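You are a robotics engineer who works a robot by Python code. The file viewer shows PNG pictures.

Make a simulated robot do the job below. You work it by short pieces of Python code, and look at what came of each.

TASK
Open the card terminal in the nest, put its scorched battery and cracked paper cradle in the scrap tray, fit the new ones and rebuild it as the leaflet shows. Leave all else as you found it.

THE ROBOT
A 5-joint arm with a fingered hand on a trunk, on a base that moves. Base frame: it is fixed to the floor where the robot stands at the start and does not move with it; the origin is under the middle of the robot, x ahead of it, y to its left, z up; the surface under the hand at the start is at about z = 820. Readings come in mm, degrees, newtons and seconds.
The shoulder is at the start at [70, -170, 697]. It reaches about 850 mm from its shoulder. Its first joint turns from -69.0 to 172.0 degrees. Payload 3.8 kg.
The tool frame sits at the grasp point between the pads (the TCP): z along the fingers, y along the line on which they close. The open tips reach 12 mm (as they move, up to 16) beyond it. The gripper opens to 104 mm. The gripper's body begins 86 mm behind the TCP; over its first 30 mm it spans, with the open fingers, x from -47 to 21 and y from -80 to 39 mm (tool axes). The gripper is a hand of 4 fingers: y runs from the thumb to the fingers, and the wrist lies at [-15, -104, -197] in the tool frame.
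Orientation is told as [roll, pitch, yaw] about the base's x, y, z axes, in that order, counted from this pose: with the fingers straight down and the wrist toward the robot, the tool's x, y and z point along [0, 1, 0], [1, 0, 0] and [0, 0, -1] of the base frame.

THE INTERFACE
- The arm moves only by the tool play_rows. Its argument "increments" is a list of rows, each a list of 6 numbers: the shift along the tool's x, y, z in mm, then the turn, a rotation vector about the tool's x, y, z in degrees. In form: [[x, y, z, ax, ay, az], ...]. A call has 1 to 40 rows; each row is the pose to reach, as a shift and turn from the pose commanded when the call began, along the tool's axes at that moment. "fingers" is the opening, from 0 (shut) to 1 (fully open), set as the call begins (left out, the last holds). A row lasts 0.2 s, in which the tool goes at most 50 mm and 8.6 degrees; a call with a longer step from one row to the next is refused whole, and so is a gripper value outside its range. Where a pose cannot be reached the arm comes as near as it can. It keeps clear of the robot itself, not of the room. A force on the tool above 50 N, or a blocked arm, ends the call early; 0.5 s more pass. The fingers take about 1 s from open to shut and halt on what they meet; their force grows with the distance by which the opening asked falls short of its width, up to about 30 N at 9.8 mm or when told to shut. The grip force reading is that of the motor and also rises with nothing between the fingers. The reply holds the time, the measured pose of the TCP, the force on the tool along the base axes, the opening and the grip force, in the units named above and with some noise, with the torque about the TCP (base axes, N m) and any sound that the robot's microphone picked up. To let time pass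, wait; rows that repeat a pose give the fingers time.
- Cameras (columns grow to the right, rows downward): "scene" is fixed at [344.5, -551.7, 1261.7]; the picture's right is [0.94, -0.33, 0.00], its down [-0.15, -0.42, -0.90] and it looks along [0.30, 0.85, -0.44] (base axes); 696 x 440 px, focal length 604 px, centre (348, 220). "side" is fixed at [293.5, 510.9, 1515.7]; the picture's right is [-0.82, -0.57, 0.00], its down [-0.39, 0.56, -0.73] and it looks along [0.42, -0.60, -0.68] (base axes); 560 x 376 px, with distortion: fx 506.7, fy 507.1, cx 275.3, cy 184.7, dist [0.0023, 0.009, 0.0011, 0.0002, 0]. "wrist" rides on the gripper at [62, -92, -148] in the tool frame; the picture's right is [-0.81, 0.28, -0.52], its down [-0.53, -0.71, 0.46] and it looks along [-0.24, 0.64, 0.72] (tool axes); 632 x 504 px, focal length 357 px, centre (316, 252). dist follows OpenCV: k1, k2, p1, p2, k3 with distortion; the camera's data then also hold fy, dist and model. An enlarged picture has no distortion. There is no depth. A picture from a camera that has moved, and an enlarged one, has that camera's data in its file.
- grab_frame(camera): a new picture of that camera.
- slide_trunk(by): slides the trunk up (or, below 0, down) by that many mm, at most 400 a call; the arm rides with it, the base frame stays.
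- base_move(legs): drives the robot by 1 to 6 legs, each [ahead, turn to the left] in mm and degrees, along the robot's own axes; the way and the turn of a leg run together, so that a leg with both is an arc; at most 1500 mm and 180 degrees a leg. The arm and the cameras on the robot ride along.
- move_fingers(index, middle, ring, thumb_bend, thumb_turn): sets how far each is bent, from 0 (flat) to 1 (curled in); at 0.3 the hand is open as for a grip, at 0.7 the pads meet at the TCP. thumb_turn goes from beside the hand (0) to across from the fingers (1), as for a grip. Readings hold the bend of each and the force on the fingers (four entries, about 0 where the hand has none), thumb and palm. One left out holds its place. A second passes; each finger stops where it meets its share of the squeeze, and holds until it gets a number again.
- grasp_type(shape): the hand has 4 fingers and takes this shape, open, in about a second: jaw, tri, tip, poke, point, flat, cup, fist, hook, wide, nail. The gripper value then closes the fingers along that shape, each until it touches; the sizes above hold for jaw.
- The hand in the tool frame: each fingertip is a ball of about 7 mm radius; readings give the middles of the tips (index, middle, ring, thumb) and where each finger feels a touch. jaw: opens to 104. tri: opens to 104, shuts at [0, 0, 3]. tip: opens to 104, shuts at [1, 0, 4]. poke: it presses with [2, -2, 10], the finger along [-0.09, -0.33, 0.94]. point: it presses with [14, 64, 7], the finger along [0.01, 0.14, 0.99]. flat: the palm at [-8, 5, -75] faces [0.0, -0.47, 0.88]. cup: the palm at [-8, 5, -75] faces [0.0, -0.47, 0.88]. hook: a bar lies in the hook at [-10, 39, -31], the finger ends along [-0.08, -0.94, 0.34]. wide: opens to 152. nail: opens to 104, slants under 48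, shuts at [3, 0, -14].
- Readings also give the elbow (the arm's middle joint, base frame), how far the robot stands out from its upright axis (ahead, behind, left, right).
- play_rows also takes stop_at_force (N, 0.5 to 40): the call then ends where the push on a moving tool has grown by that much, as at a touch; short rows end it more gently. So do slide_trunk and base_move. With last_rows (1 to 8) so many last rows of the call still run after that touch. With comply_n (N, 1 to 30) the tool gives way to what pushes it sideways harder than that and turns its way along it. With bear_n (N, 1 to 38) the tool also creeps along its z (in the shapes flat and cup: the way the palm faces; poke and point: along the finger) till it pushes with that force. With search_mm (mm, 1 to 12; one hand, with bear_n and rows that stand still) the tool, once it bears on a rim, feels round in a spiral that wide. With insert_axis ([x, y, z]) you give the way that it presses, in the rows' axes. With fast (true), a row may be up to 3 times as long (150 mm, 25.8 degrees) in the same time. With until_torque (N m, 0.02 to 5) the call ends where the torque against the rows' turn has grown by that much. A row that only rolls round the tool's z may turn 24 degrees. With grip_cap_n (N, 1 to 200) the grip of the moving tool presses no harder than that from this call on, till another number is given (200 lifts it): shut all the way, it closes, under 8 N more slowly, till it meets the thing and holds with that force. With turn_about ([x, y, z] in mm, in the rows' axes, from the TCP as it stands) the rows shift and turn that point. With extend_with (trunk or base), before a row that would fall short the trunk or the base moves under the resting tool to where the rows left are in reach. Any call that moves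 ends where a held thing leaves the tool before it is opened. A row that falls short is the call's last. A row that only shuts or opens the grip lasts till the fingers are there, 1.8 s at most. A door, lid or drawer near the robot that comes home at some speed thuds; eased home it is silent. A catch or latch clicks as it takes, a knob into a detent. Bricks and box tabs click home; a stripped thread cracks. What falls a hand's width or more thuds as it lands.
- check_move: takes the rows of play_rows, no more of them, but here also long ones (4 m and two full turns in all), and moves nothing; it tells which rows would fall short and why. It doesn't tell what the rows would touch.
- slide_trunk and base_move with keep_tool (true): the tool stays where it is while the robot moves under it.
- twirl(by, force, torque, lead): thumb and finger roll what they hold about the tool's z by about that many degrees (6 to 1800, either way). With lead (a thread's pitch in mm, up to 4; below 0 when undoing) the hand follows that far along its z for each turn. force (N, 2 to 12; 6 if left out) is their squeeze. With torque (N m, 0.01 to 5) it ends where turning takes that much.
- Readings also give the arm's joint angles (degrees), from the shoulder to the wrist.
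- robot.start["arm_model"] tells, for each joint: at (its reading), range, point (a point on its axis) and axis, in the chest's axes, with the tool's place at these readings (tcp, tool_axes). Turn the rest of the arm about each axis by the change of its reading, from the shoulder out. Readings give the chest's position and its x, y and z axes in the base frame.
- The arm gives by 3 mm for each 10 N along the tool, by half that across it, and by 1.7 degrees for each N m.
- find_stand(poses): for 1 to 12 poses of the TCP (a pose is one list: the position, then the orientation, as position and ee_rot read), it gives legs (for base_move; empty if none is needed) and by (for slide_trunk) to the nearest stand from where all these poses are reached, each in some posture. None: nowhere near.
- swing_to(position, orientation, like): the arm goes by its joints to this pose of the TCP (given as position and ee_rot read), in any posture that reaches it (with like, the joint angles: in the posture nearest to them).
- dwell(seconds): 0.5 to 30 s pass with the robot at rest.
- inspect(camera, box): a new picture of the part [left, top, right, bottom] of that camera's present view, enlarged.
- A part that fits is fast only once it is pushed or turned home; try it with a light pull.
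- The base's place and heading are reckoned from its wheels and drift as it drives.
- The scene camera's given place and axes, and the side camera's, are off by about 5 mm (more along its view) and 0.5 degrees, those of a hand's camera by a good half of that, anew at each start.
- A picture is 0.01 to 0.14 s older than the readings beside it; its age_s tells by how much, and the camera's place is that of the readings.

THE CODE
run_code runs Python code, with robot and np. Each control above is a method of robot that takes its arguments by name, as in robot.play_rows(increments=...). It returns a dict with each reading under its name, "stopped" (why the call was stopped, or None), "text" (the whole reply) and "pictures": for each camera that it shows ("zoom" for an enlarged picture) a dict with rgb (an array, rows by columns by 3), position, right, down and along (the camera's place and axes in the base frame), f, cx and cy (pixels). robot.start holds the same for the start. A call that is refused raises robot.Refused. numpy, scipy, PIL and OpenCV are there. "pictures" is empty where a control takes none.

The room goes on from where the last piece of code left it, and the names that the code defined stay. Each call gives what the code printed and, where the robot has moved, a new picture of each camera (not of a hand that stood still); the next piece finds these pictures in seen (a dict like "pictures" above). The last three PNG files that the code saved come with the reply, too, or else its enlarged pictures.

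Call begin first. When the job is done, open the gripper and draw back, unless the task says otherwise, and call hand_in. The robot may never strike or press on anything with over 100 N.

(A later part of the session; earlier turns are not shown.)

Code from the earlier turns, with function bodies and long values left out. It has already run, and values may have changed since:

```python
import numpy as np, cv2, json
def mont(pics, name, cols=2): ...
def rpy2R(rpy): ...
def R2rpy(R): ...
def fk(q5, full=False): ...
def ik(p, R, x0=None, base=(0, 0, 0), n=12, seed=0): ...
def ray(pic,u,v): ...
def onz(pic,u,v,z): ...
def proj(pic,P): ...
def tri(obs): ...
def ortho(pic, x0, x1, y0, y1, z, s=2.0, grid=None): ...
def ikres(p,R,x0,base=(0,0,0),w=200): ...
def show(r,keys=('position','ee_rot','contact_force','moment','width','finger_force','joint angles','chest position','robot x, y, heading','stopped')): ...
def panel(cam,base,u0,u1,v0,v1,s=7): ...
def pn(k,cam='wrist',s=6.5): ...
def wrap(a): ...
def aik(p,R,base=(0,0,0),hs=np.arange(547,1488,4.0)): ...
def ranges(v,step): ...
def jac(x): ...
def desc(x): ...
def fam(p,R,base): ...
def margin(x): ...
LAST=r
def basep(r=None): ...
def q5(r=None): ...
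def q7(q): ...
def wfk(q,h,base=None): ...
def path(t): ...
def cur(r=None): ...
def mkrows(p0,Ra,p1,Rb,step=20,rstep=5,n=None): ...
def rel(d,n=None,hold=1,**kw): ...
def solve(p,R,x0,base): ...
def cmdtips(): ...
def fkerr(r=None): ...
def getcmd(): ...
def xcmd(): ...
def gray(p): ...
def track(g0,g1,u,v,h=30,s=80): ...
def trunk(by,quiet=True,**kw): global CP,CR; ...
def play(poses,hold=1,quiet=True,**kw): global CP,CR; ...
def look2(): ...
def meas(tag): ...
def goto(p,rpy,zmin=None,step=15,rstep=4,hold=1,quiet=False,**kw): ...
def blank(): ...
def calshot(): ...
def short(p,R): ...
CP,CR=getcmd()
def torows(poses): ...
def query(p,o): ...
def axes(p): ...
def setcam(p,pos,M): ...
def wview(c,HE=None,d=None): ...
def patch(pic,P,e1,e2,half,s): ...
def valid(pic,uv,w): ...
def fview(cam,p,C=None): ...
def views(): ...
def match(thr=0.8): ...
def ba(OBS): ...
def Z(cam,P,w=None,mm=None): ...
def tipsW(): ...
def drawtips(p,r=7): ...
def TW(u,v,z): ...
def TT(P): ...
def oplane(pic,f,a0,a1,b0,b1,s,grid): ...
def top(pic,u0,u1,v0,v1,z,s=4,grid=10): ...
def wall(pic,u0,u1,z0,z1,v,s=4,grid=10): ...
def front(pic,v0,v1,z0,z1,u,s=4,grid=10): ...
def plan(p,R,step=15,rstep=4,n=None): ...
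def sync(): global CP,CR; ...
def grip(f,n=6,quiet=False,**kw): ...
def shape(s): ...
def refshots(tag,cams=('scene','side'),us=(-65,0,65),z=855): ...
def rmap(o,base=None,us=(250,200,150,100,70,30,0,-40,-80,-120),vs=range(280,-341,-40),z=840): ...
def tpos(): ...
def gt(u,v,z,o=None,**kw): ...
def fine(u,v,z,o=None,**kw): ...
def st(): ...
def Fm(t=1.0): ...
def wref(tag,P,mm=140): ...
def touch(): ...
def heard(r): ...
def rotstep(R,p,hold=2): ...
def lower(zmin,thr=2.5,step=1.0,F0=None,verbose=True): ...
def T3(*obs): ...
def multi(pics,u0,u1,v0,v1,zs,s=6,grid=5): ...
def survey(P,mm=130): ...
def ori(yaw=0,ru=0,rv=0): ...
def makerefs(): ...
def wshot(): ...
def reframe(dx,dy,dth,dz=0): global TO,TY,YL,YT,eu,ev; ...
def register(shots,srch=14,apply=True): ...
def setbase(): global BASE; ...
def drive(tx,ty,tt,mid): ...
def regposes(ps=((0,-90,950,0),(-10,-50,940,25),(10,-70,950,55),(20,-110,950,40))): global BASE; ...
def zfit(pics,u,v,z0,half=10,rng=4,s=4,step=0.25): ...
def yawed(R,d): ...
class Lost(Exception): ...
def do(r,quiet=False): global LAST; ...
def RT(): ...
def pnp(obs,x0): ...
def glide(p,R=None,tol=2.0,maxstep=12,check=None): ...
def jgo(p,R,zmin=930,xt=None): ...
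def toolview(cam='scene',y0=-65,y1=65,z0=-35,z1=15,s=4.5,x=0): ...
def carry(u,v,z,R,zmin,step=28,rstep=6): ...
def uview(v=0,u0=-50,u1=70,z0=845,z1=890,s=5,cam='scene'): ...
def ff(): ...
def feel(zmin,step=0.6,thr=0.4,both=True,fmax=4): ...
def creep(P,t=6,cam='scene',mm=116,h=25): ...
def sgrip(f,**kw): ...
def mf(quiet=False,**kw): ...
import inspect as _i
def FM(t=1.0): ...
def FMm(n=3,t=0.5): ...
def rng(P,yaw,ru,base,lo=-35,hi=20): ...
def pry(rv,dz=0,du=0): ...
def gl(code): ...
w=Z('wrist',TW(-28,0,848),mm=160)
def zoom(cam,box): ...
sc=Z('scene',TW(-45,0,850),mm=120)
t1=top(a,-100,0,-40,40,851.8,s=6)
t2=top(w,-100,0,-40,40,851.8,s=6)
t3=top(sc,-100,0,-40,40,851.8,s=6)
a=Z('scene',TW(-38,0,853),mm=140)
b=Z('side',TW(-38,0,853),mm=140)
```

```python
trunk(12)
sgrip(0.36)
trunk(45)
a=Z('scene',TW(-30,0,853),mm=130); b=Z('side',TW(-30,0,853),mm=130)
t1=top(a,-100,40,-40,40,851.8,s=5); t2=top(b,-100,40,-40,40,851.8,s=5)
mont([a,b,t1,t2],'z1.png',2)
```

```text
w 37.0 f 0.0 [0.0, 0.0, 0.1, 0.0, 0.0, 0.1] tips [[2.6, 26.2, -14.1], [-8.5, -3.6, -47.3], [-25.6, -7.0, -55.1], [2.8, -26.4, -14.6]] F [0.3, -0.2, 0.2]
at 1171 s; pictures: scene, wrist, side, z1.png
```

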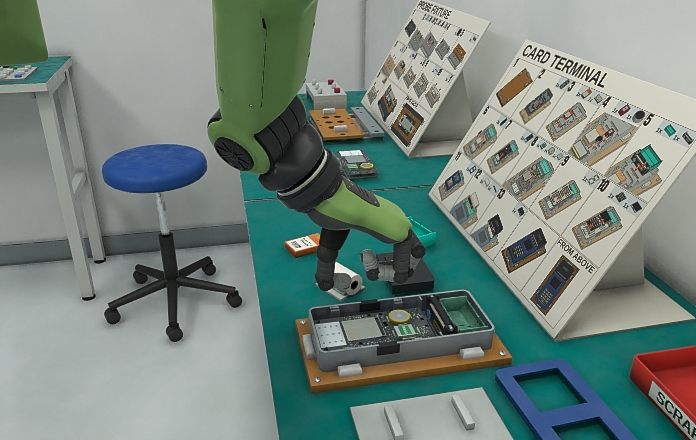

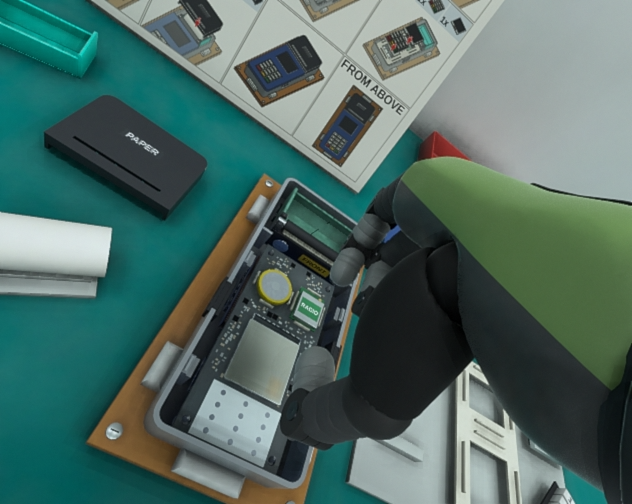

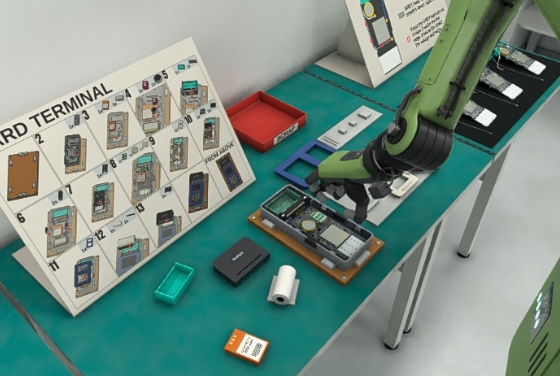

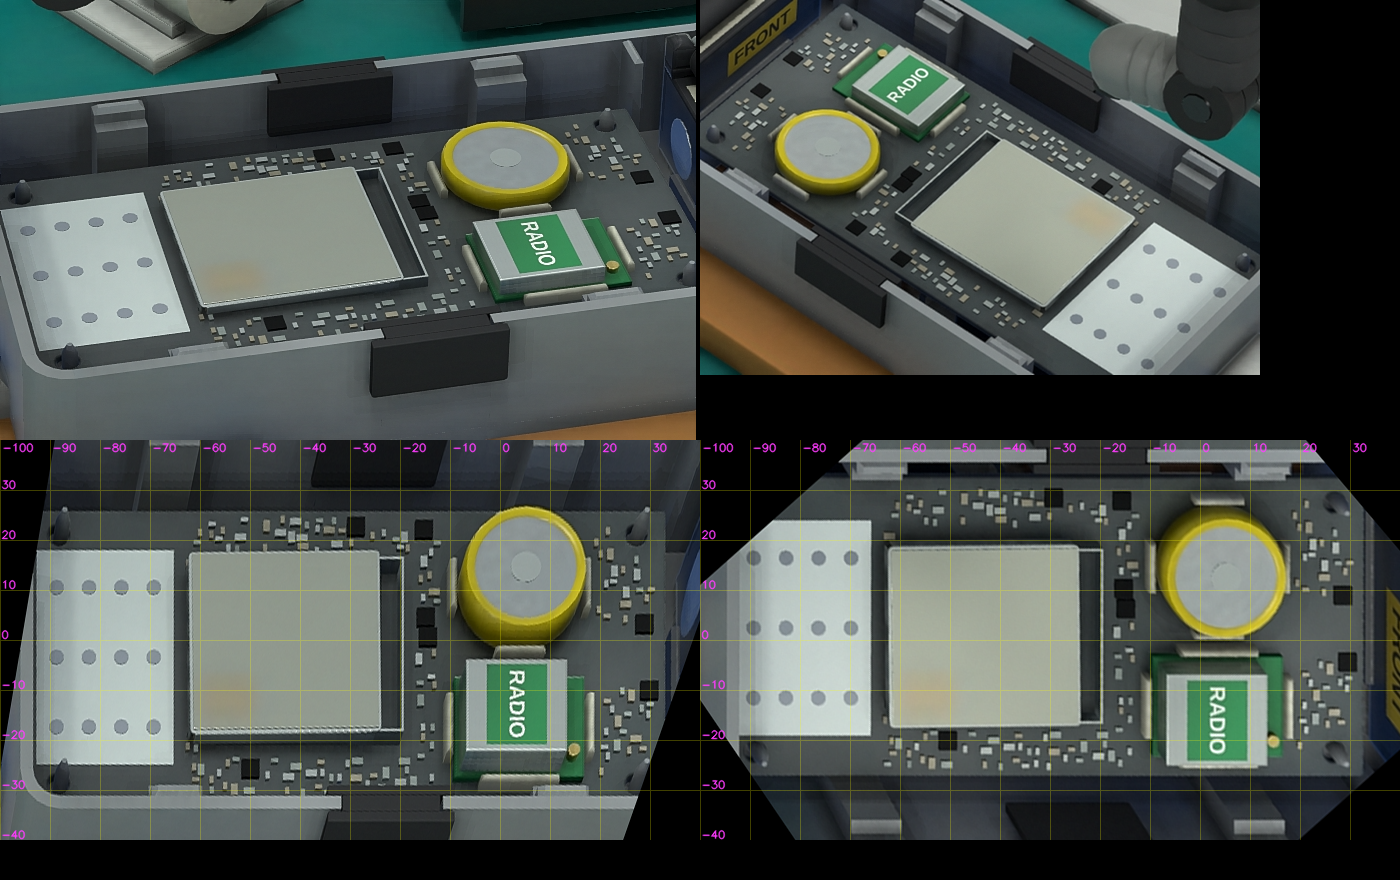

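```python
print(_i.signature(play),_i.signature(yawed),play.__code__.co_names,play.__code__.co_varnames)
from scipy.optimize import brentq
def flat(p,n=None,hold=2,lim=15,**kw):
    "move to p with the trunk still; the yaw takes up the slack"
    p=np.array(p,float)
    g=lambda d: plan(p,yawed(CR,d),n=1)[-1][0][2]-p[2]
    d=0.0
    for _ in range(8):
        e=g(d)
        if abs(e)<0.02: break
        d-=e/((g(d+0.2)-e)/0.2)
    if abs(d)>lim: raise Exception('yaw %.1f'%d)
    if n is None: n=max(1,int(np.ceil(np.linalg.norm(p-CP)/1.0)))
    play(plan(p,yawed(CR,d),n=n),hold=hold,**kw); return d
shape('poke')
gt(-43,-1,880,ori(0),zmin=875)
fine(-43,-1,865,ori(0),zmin=864)
for i in range(12):
    trunk(-0.5); f=ff(); print(round(CP[2],1),f,touch())
    if f[0]>0.6: break
a=Z('scene',TW(-38,0,853),mm=80); b=Z('side',TW(-38,0,853),mm=80)
mont([a,b],'z1.png',2)
```

```text
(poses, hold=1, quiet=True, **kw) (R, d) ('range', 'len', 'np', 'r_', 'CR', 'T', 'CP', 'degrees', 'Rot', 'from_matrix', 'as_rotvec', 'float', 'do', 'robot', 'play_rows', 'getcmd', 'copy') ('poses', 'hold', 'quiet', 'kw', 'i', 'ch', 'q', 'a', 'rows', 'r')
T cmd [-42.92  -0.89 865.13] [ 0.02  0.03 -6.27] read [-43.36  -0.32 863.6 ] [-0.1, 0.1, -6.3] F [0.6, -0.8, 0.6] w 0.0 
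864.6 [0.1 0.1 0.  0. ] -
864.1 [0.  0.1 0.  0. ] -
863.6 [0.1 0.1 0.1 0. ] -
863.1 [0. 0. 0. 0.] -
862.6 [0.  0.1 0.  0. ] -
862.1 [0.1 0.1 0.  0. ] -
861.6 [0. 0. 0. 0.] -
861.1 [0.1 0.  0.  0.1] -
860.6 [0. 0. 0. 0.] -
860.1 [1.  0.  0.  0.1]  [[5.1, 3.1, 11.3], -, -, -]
at 1182 s; pictures: scene, wrist, side, z1.png
```

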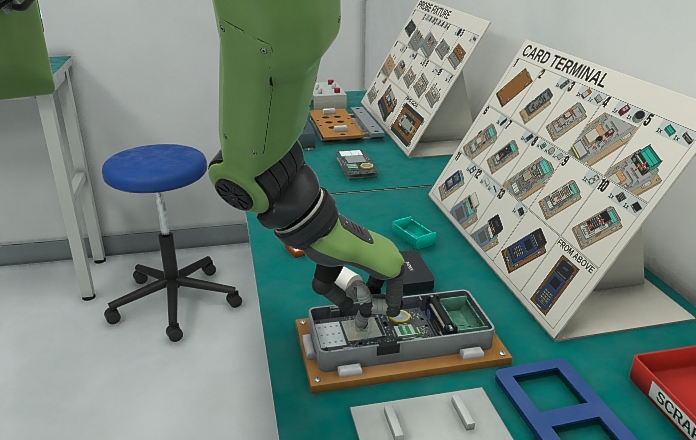

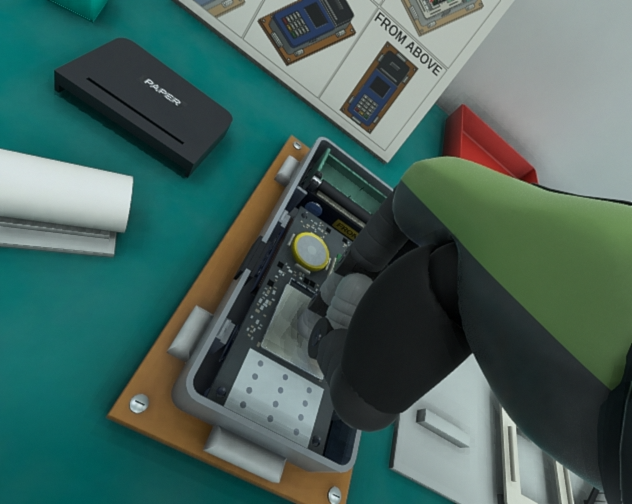

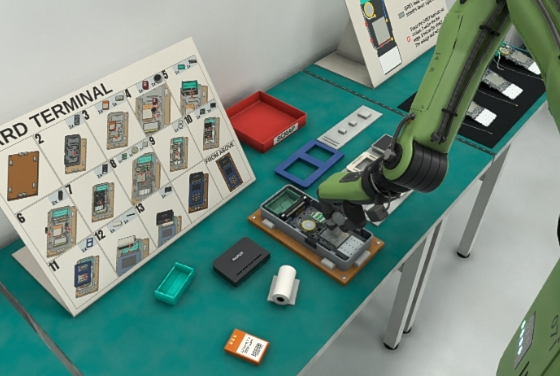

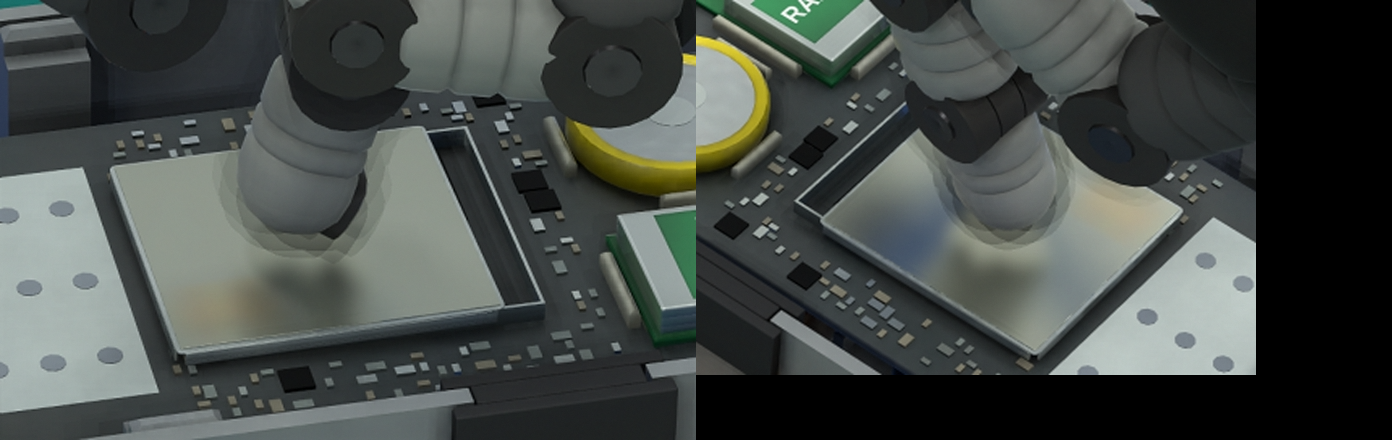

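```python
p_=TT(CP)
for du in (1.5,3.0):
    d=flat(TW(p_[0]+du,p_[1],p_[2])); print(round(d,2),ff(),touch(),heard(LAST))
a=Z('scene',TW(-38,0,853),mm=80); b=Z('side',TW(-38,0,853),mm=80)
c=Z('side',TW(-22,17,851),mm=35); d=Z('scene',TW(-22,-17,851),mm=35)
mont([a,b,d,c],'z1.png',2)
```

```text
0.31 [0.9 0.1 0.1 0. ]  [[4.5, 3.3, 11.2], -, -, -] []
0.27 [2.2 0.  0.1 0. ]  [[5.1, 4.4, 10.8], -, -, -] []
at 1184 s; pictures: scene, wrist, side, z1.png
```

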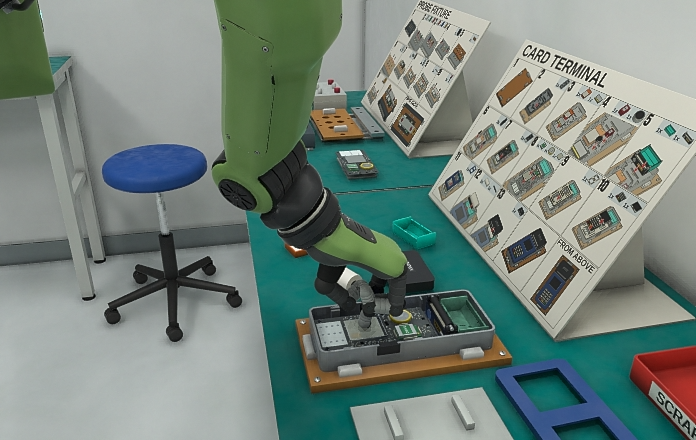

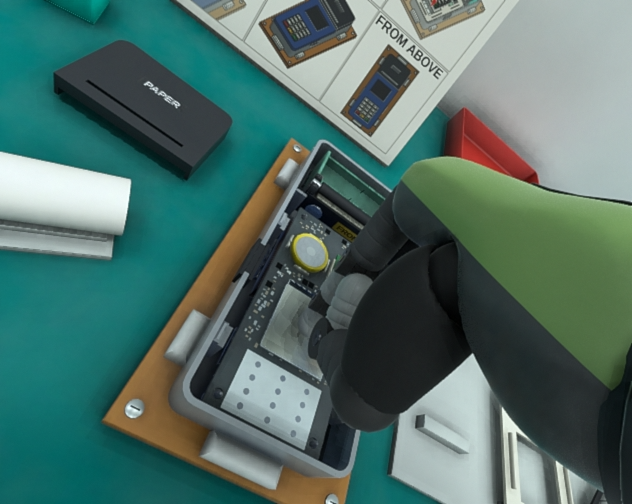

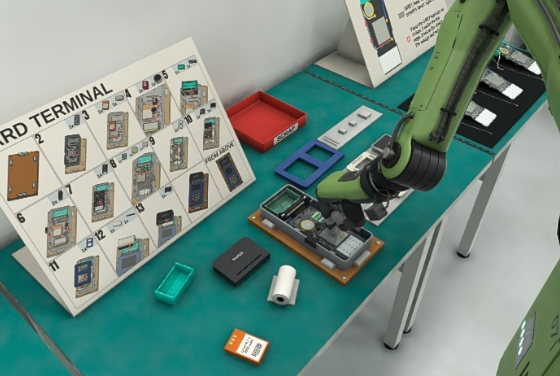

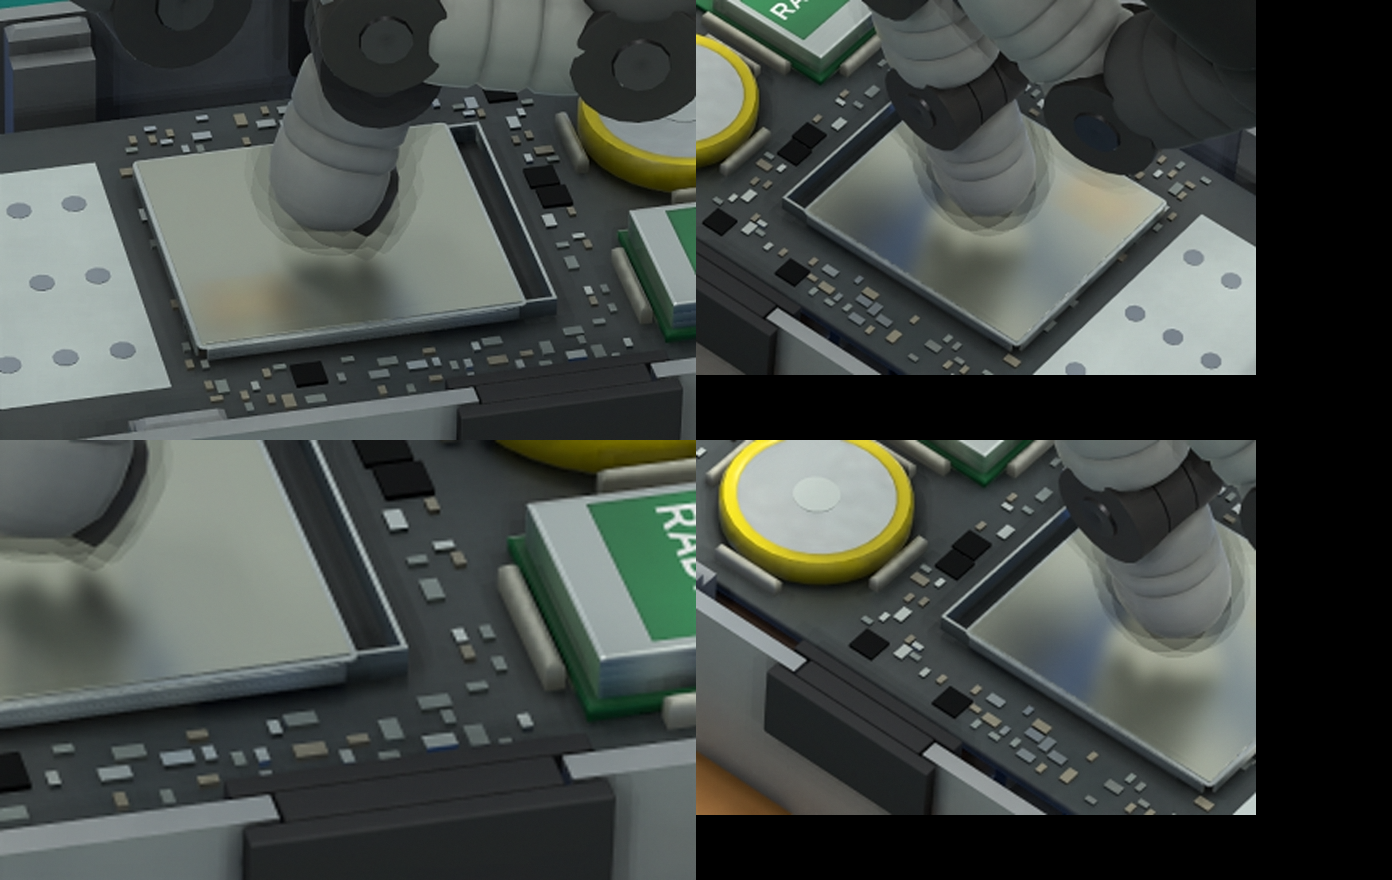

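```python
ims=[]
for du in (4,5,6,7):
    d=flat(TW(p_[0]+du,p_[1],p_[2])); h_=heard(LAST); print(du,FMm(2)[0],ff(),touch(),h_)
    ims.append(Z('scene',TW(-25,-12,851),mm=45))
    if h_: break
mont(ims,'z1.png',2)
```

```text
4 [-0.44 -0.01  1.6 ] [1.6 0.  0.  0.1]  [[5.3, 4.6, 10.8], -, -, -] []
5 [-0.4  -0.33  1.48] [2.3 0.  0.1 0.1]  [[4.5, 3.7, 11.6], -, -, -] []
6 [ 0.08 -0.27  1.23] [0.1 0.1 0.  0.1] - []
7 [0.04 0.04 0.12] [0.  0.  0.  0.1] - []
at 1192 s; pictures: scene, wrist, side, z1.png
```

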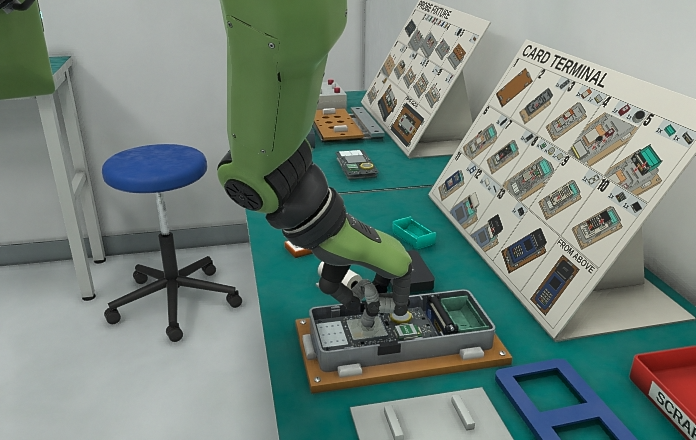

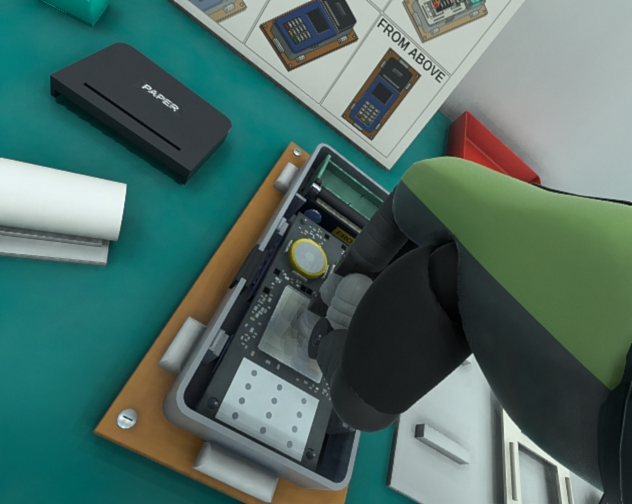

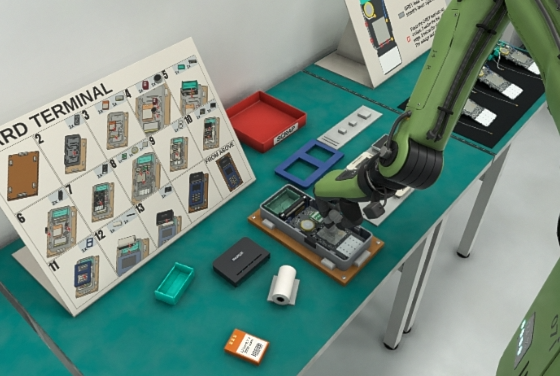

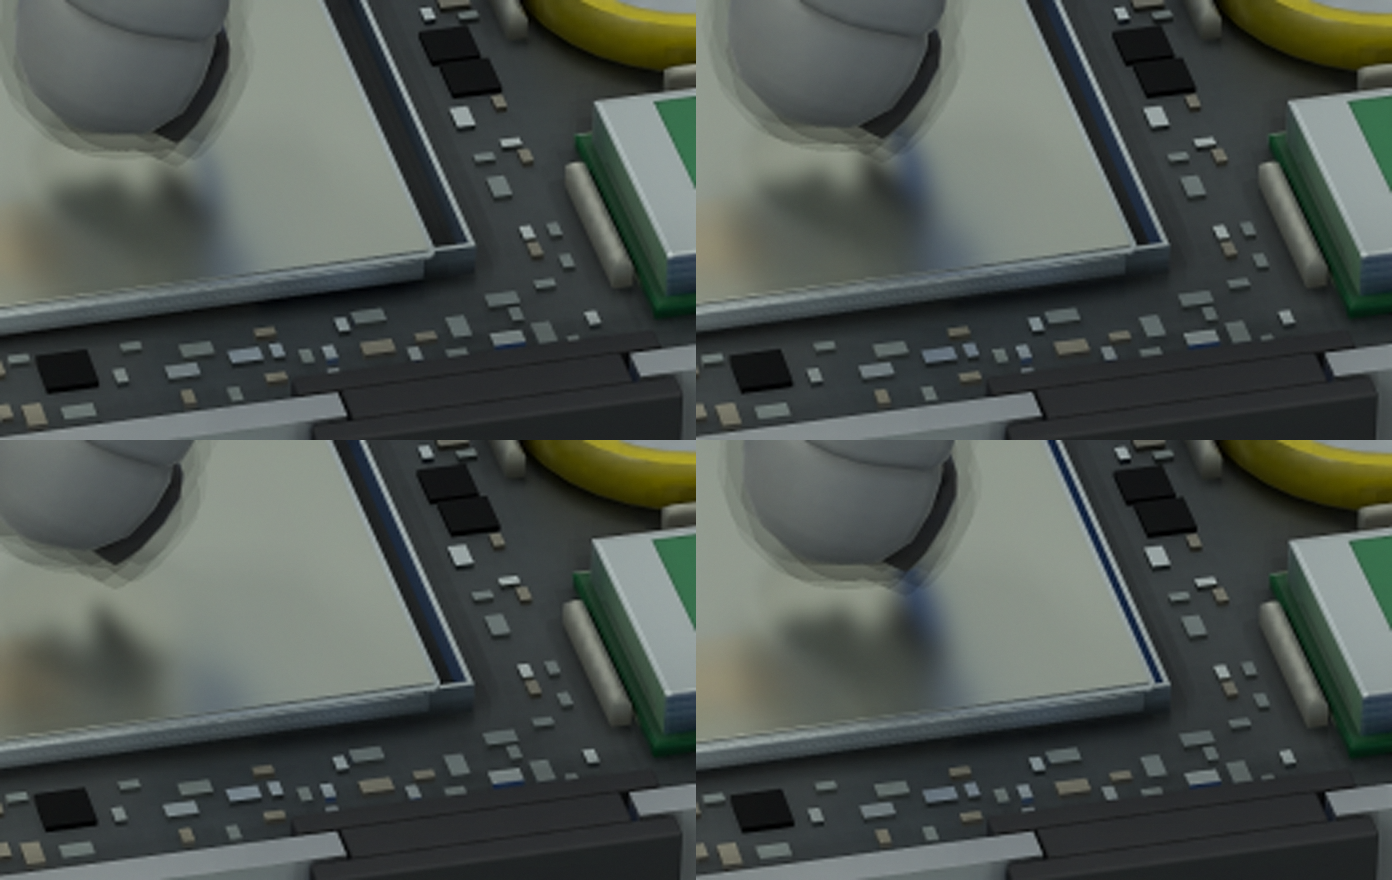

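```python
for i in range(5):
    trunk(-0.3); f=ff(); print(round(CP[2],1),f,touch(),LAST['fingertips'][0])
    if f[0]>1.0: break
p_=TT(CP); ims=[]
for du in (0.8,1.6,2.4,3.2):
    d=flat(TW(p_[0]+du,p_[1],p_[2])); h_=heard(LAST); print(du,FMm(2)[0],ff(),touch(),LAST['fingertips'][0],h_)
    ims.append(Z('scene',TW(-25,-12,851),mm=45))
    if h_: break
mont(ims,'z1.png',2)
```

```text
859.8 [0.1 0.1 0.  0. ] - [2.5, -0.3, 3.5]
859.5 [0.  0.1 0.  0. ] - [2.5, -0.3, 3.5]
   >> heard: snap
859.2 [5.3 0.  0.1 0.1]  [[4.8, 3.3, 10.6], -, -, -] [2.5, -0.3, 3.5]
0.8 [-0.44 -0.76  5.18] [5.8 0.1 0.  0.1]  [[5.4, 4.7, 10.9], -, -, -] [1.8, 0.3, 2.7] []
1.6 [-0.7  -0.34  4.97] [5.2 0.1 0.  0.1]  [[5.6, 4.8, 11.7], -, -, -] [2.1, 2.7, 3.0] []
2.4 [-0.72 -0.02  2.77] [1.6 0.1 0.1 0. ]  [[5.7, 3.8, 9.8], -, -, -] [1.7, 0.3, 2.6] []
3.2 [-1.5   0.14  4.64] [6.3 0.  0.  0. ]  [[5.2, 5.6, 10.8], -, -, -] [2.2, 0.9, 3.2] []
at 1201 s; pictures: scene, wrist, side, z1.png
```

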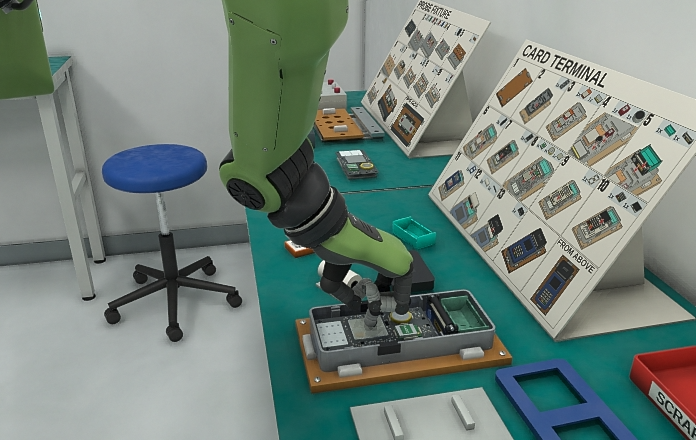

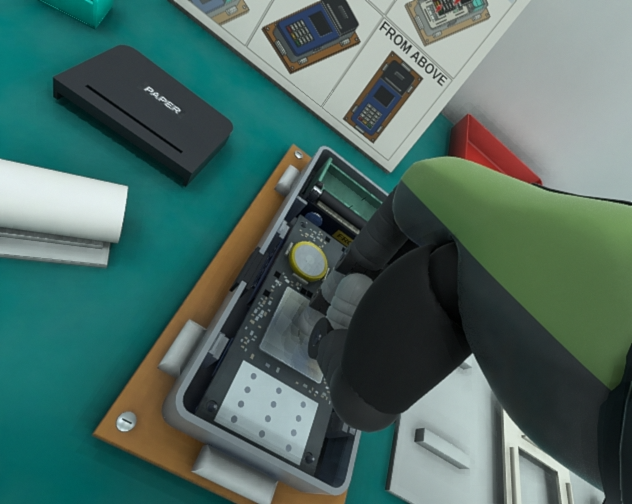

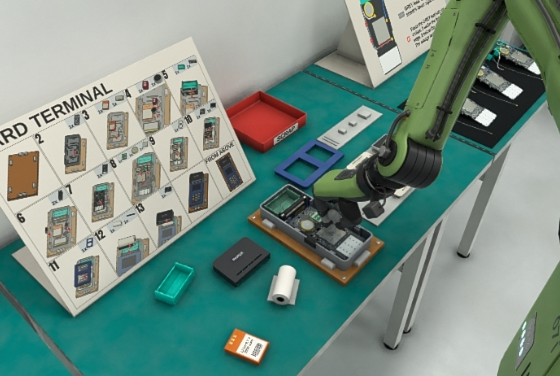

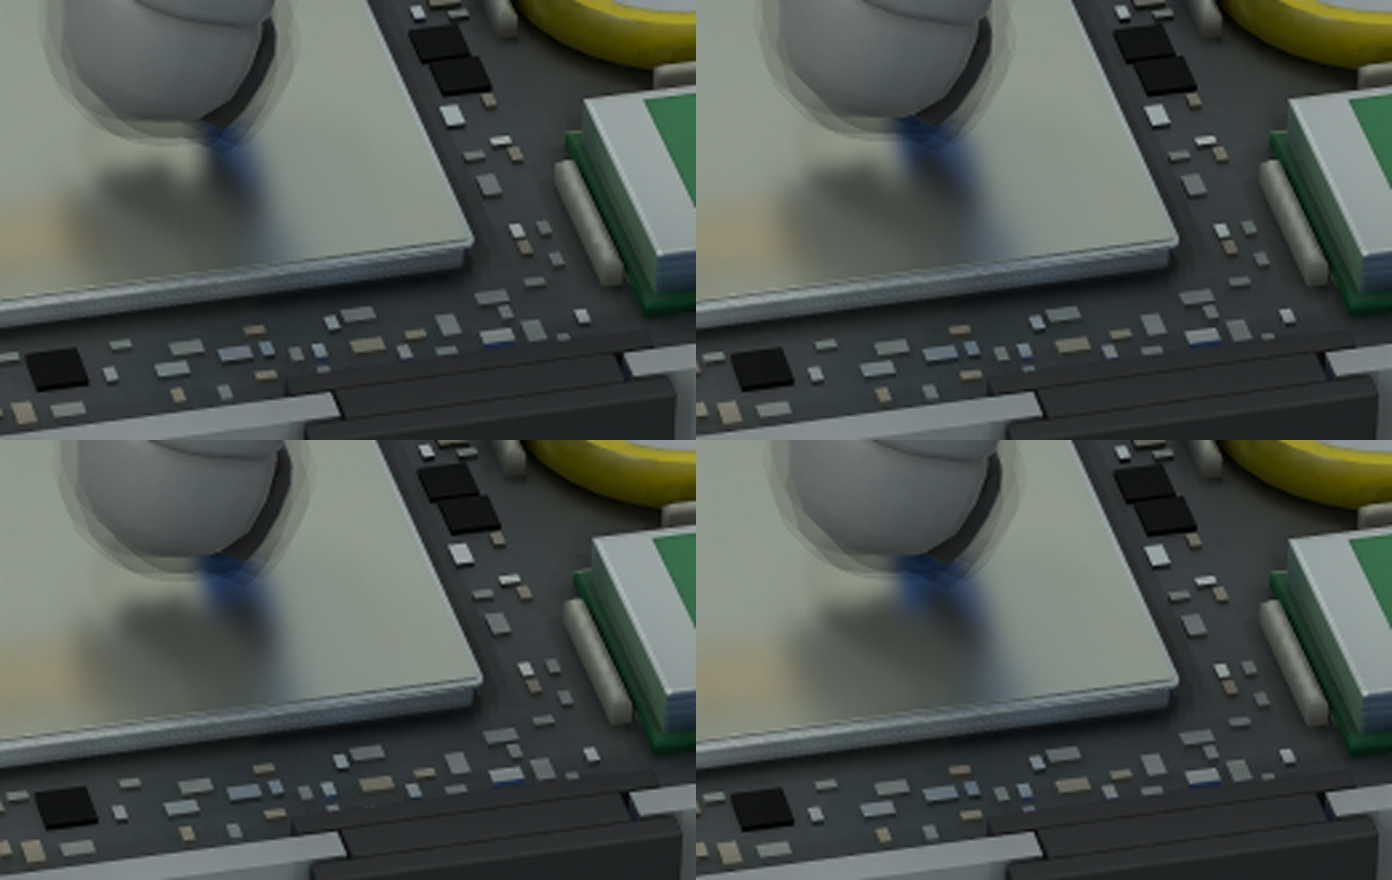

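```python
trunk(45)
shape('nail'); grip(0.35,grip_cap_n=5)
a=Z('scene',TW(-38,0,853),mm=90); b=Z('side',TW(-38,0,853),mm=90)
t1=top(a,-70,0,-30,30,851.8,s=9); t2=top(b,-70,0,-30,30,851.8,s=9)
mont([t1,t2],'z1.png',2)
```

```text
w 36.4 f 0.0 [0.1, 0.1, 0.0, 0.1, 0.0, 0.1] tips [[2.9, 26.4, -13.7], [-8.7, -2.7, -47.6], [-25.3, -7.6, -54.9], [0.4, -26.5, -14.6]] F [-0.2, -0.4, -0.1]
at 1206 s; pictures: scene, wrist, side, z1.png
```

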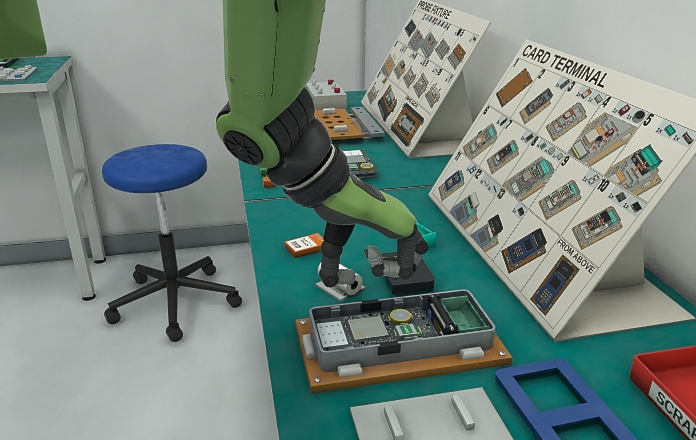

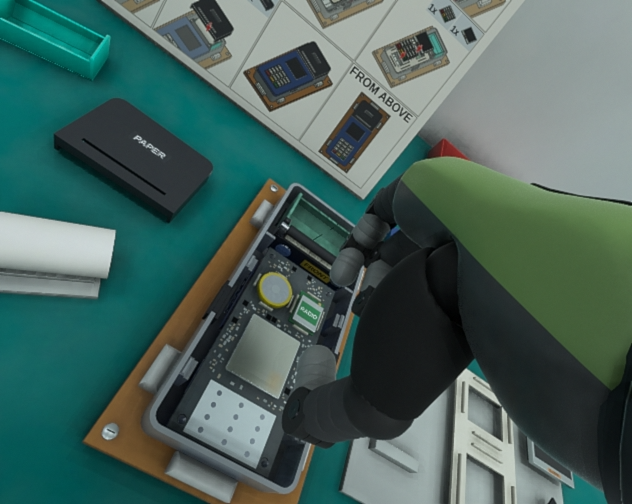

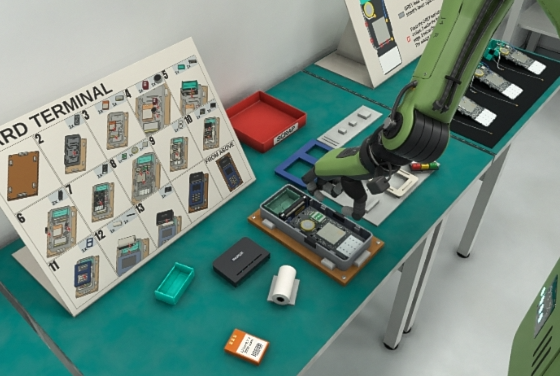

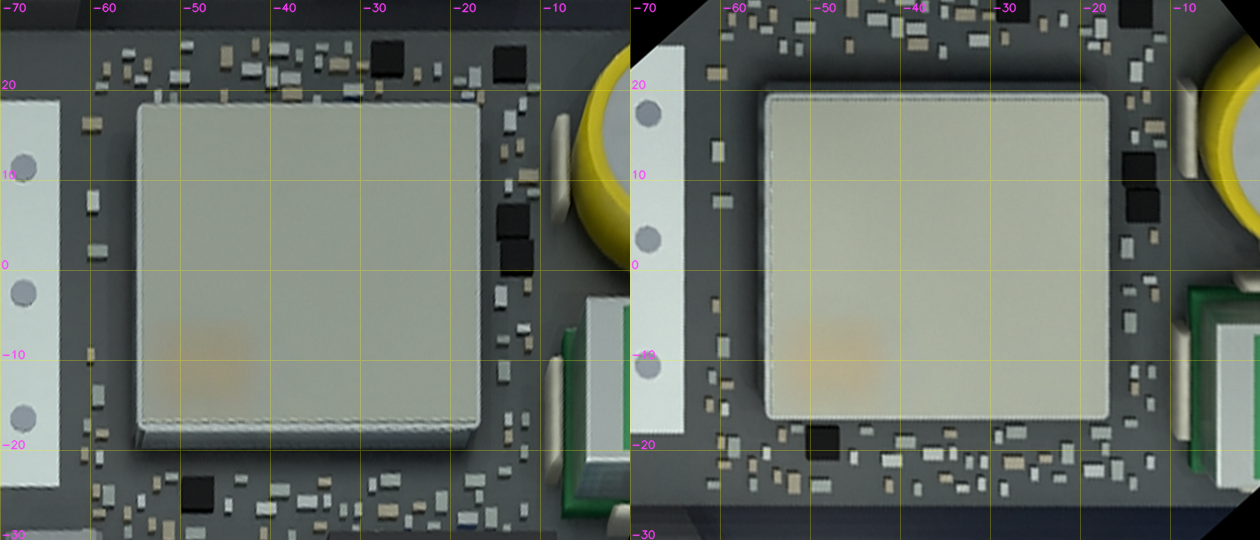

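```python
Rb=ori(0,0,-2.5)
gt(-35.6,-0.6,872,Rb,zmin=868)
fine(-35.6,-0.6,852,Rb,zmin=850)
for z_ in (846,843.5,842.5,841.8,841.3,840.8,840.4,840,839.6,839.2,838.8):
    trunk(z_-CP[2]); f=ff(); print(round(CP[2],1),f,touch())
    if min(f[0],f[3])>0.7 or max(f)>4: break
a=Z('scene',TW(-60,0,853),mm=70); b=Z('side',TW(-15,0,853),mm=60); c=Z('side',TW(-62,0,853),mm=70)
mont([a,b,c],'z1.png',2); print(FMm(2),LAST['fingertips'])
```

```text
T cmd [-35.35  -0.47 852.01] [ 0.02 -2.51 -6.26] read [-35.16   0.08 851.1 ] [0.1, -2.3, -6.3] F [0.5, -0.7, -0.5] w 36.4 
846.0 [0.  0.1 0.  0. ] -
843.5 [0.1 0.  0.  0.1] -
842.5 [0.1 0.  0.  0. ] -
841.8 [0.1 0.1 0.1 0.1] -
841.3 [0.1 0.  0.  0. ] -
840.8 [1.9 0.  0.1 0. ]  [[-2.5, 29.0, -8.8], -, -, -]
840.4 [0.7 0.  0.  0.1]  [[-2.9, 28.6, -8.3], -, -, -]
840.0 [0.  0.  0.  0.1] -
839.6 [0.1 0.  0.1 2.6]  [-, -, -, [-1.6, -27.1, -8.3]]
839.2 [0.  0.  0.  3.8]  [-, -, -, [-2.1, -26.8, -8.4]]
838.8 [0.1 0.  0.  8.5]  [-, -, -, [-3.1, -28.4, -8.0]]
(array([ 0.17, -3.  , 18.28]), array([-0.01,  0.43,  0.05])) [[2.1, 25.5, -14.4], [-8.7, -2.7, -47.6], [-25.3, -7.6, -54.9], [0.8, -25.0, -15.8]]
at 1218 s; pictures: scene, wrist, side, z1.png
```

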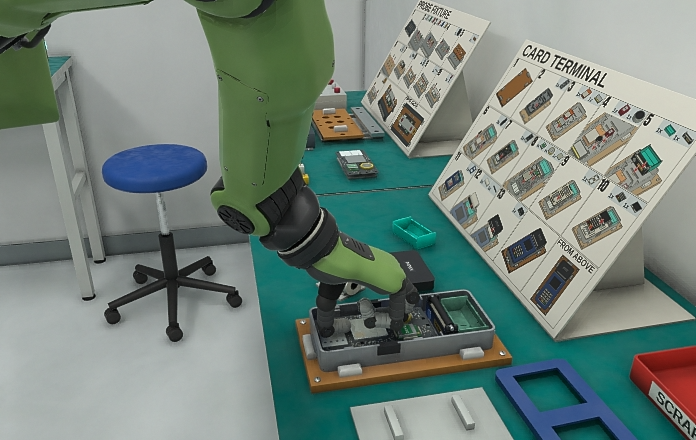

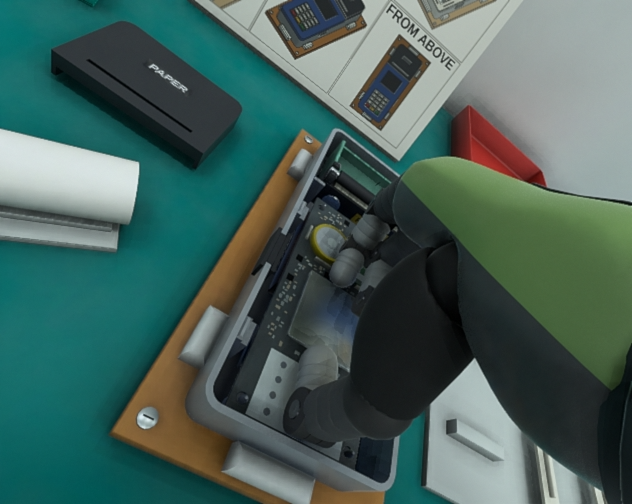

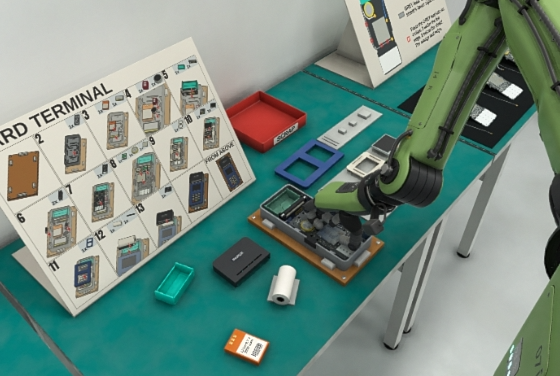

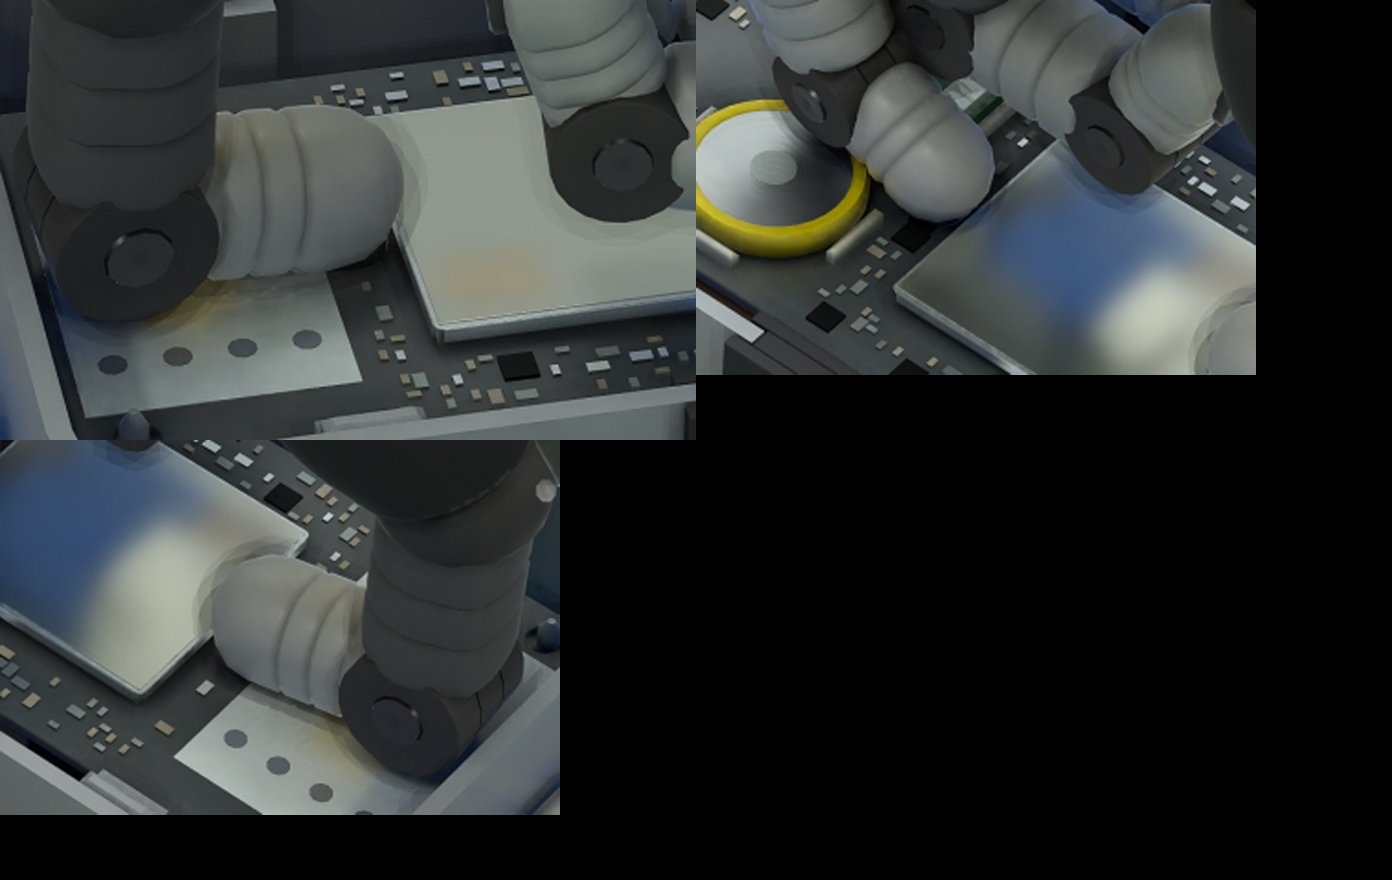

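```python
trunk(2.2)
Rb=ori(0,0,-0.3)
rotstep(Rb,TW(-35.9,0.4,841.6)); st(); print(ff(),touch())
for i in range(7):
    trunk(-0.35); f=ff(); Fq=FM(0.5)[0]; print(round(CP[2],1),f,touch(),Fq)
    if min(f[0],f[3])>0.6 or Fq[2]>5: break
a=Z('scene',TW(-60,0,853),mm=70); b=Z('side',TW(-15,0,853),mm=60)
mont([a,b],'z1.png',2); print(FMm(2),LAST['fingertips'])
```

```text
T cmd [-35.9   0.4 841.6] [ 0.   -0.3  -6.27] read [-35.66   1.03 842.  ] [-0.1, -0.1, -6.3] F [-0.4, -0.3, 0.0] w 39.4 
[0. 0. 0. 0.] -
841.2 [0.1 0.1 0.  0. ] - [0.14 0.16 0.24]
840.9 [0.  0.1 0.  0. ] - [-0.15 -0.1   0.06]
840.6 [0. 0. 0. 0.] - [-0.11 -0.24  0.1 ]
840.2 [0.1 0.1 0.  0. ] - [ 0.2   0.33 -0.07]
839.8 [0.3 0.  0.  0. ]  [[5.0, 26.0, -8.4], -, -, -] [-0.04  0.43  0.29]
839.5 [0.6 0.  0.  0. ]  [[4.4, 26.7, -7.7], -, -, -] [-0.44 -0.06  0.49]
839.1 [0.6 0.  0.  0.1]  [[3.3, 27.1, -8.6], -, -, -] [-0.23 -0.11  0.75]
(array([-0.01, -0.14,  0.8 ]), array([-0.01,  0.01, -0.01])) [[1.3, 25.2, -14.2], [-9.0, -2.1, -48.7], [-24.5, -6.8, -54.9], [2.3, -25.9, -14.1]]
at 1229 s; pictures: scene, wrist, side, z1.png
```

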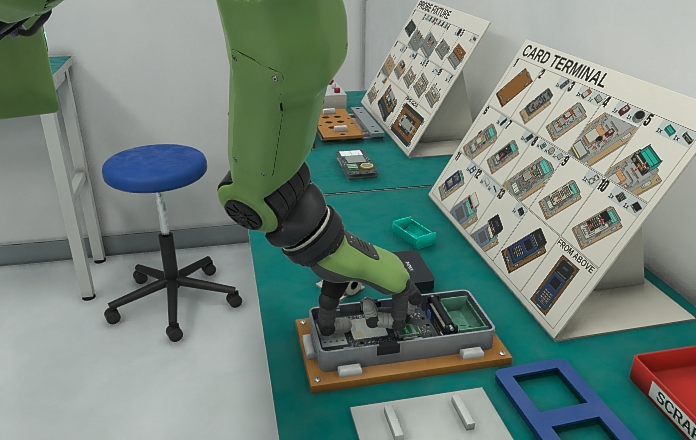

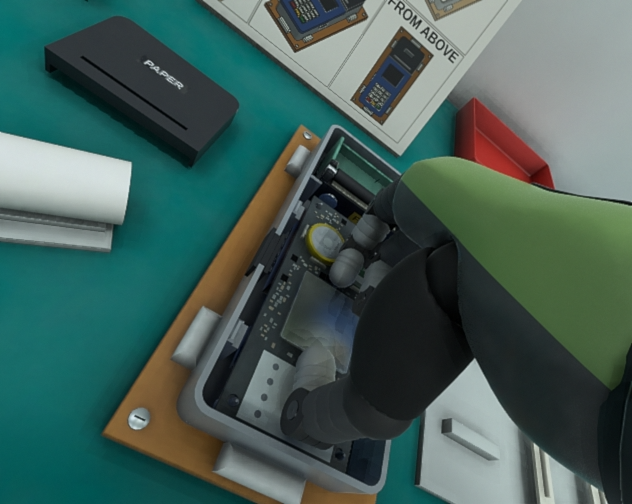

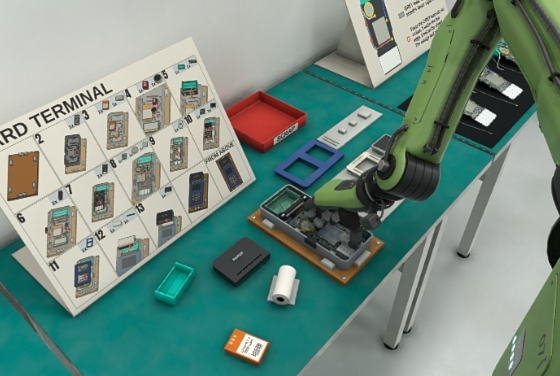

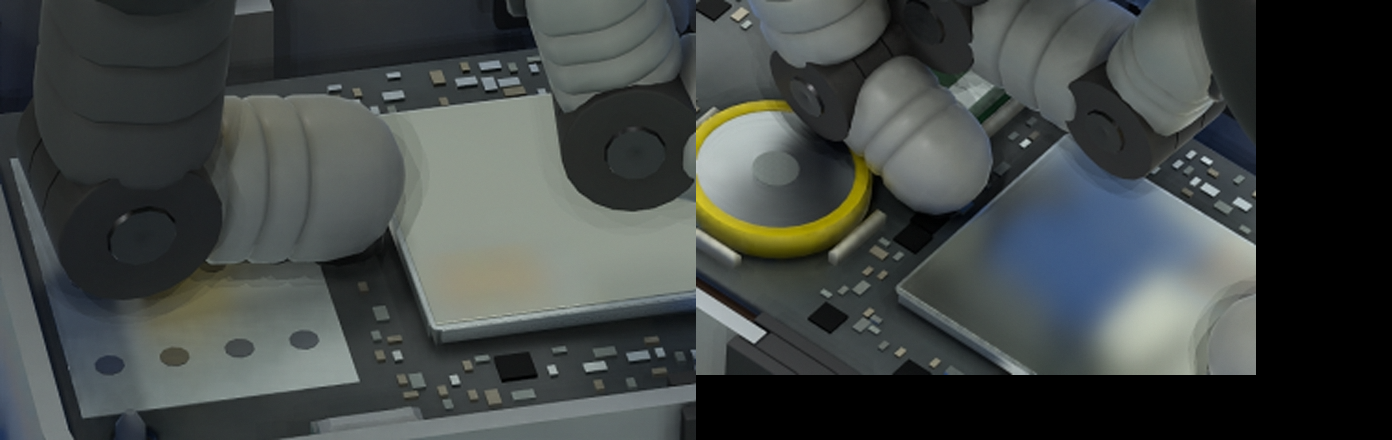

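```python
for i in range(6):
    trunk(-0.3); f=ff(); Fq=FM(0.5)[0]; print(round(CP[2],1),f,touch(),Fq)
    if f[3]>0.5 or Fq[2]>3: break
sgrip(0,grip_cap_n=4)
print(FMm(2),ff(),touch(),LAST['width'],LAST['fingertips'])
a=Z('scene',TW(-60,0,853),mm=70); b=Z('side',TW(-15,0,853),mm=60)
mont([a,b],'z1.png',2)
```

```text
838.8 [1.3 0.  0.  0.1]  [[4.2, 24.9, -8.6], -, -, -] [-0.16 -0.35  1.96]
838.6 [2.4 0.  0.  0.1]  [[4.7, 22.7, -6.6], -, -, -] [-0.39 -0.34  2.48]
838.2 [2.9 0.1 0.  0.1]  [[5.0, 23.3, -6.8], -, -, -] [-0.01 -0.01  2.72]
838.0 [3.5 0.  0.1 0.1]  [[5.5, 23.4, -7.1], -, -, -] [ 0.28 -0.59  3.62]
w 33.3 f 4.0 [5.7, 0.0, 0.0, 0.0, 6.2, 0.0] tips [[2.4, 22.5, -13.8], [-9.0, -2.2, -53.4], [-25.5, -5.9, -62.3], [1.3, -24.8, -14.4]] F [-0.7, -1.2, 5.9]
(array([-0.82, -0.41,  5.58]), array([ 0.01, -0.01, -0.02])) [5.8 0.  0.1 6.3]  [[2.0, 19.3, -10.3], -, -, [0.4, -18.8, -8.9]] 33.3 [[2.4, 22.5, -13.8], [-9.0, -2.2, -53.4], [-25.5, -5.9, -62.3], [1.3, -24.8, -14.4]]
at 1236 s; pictures: scene, wrist, side, z1.png
```

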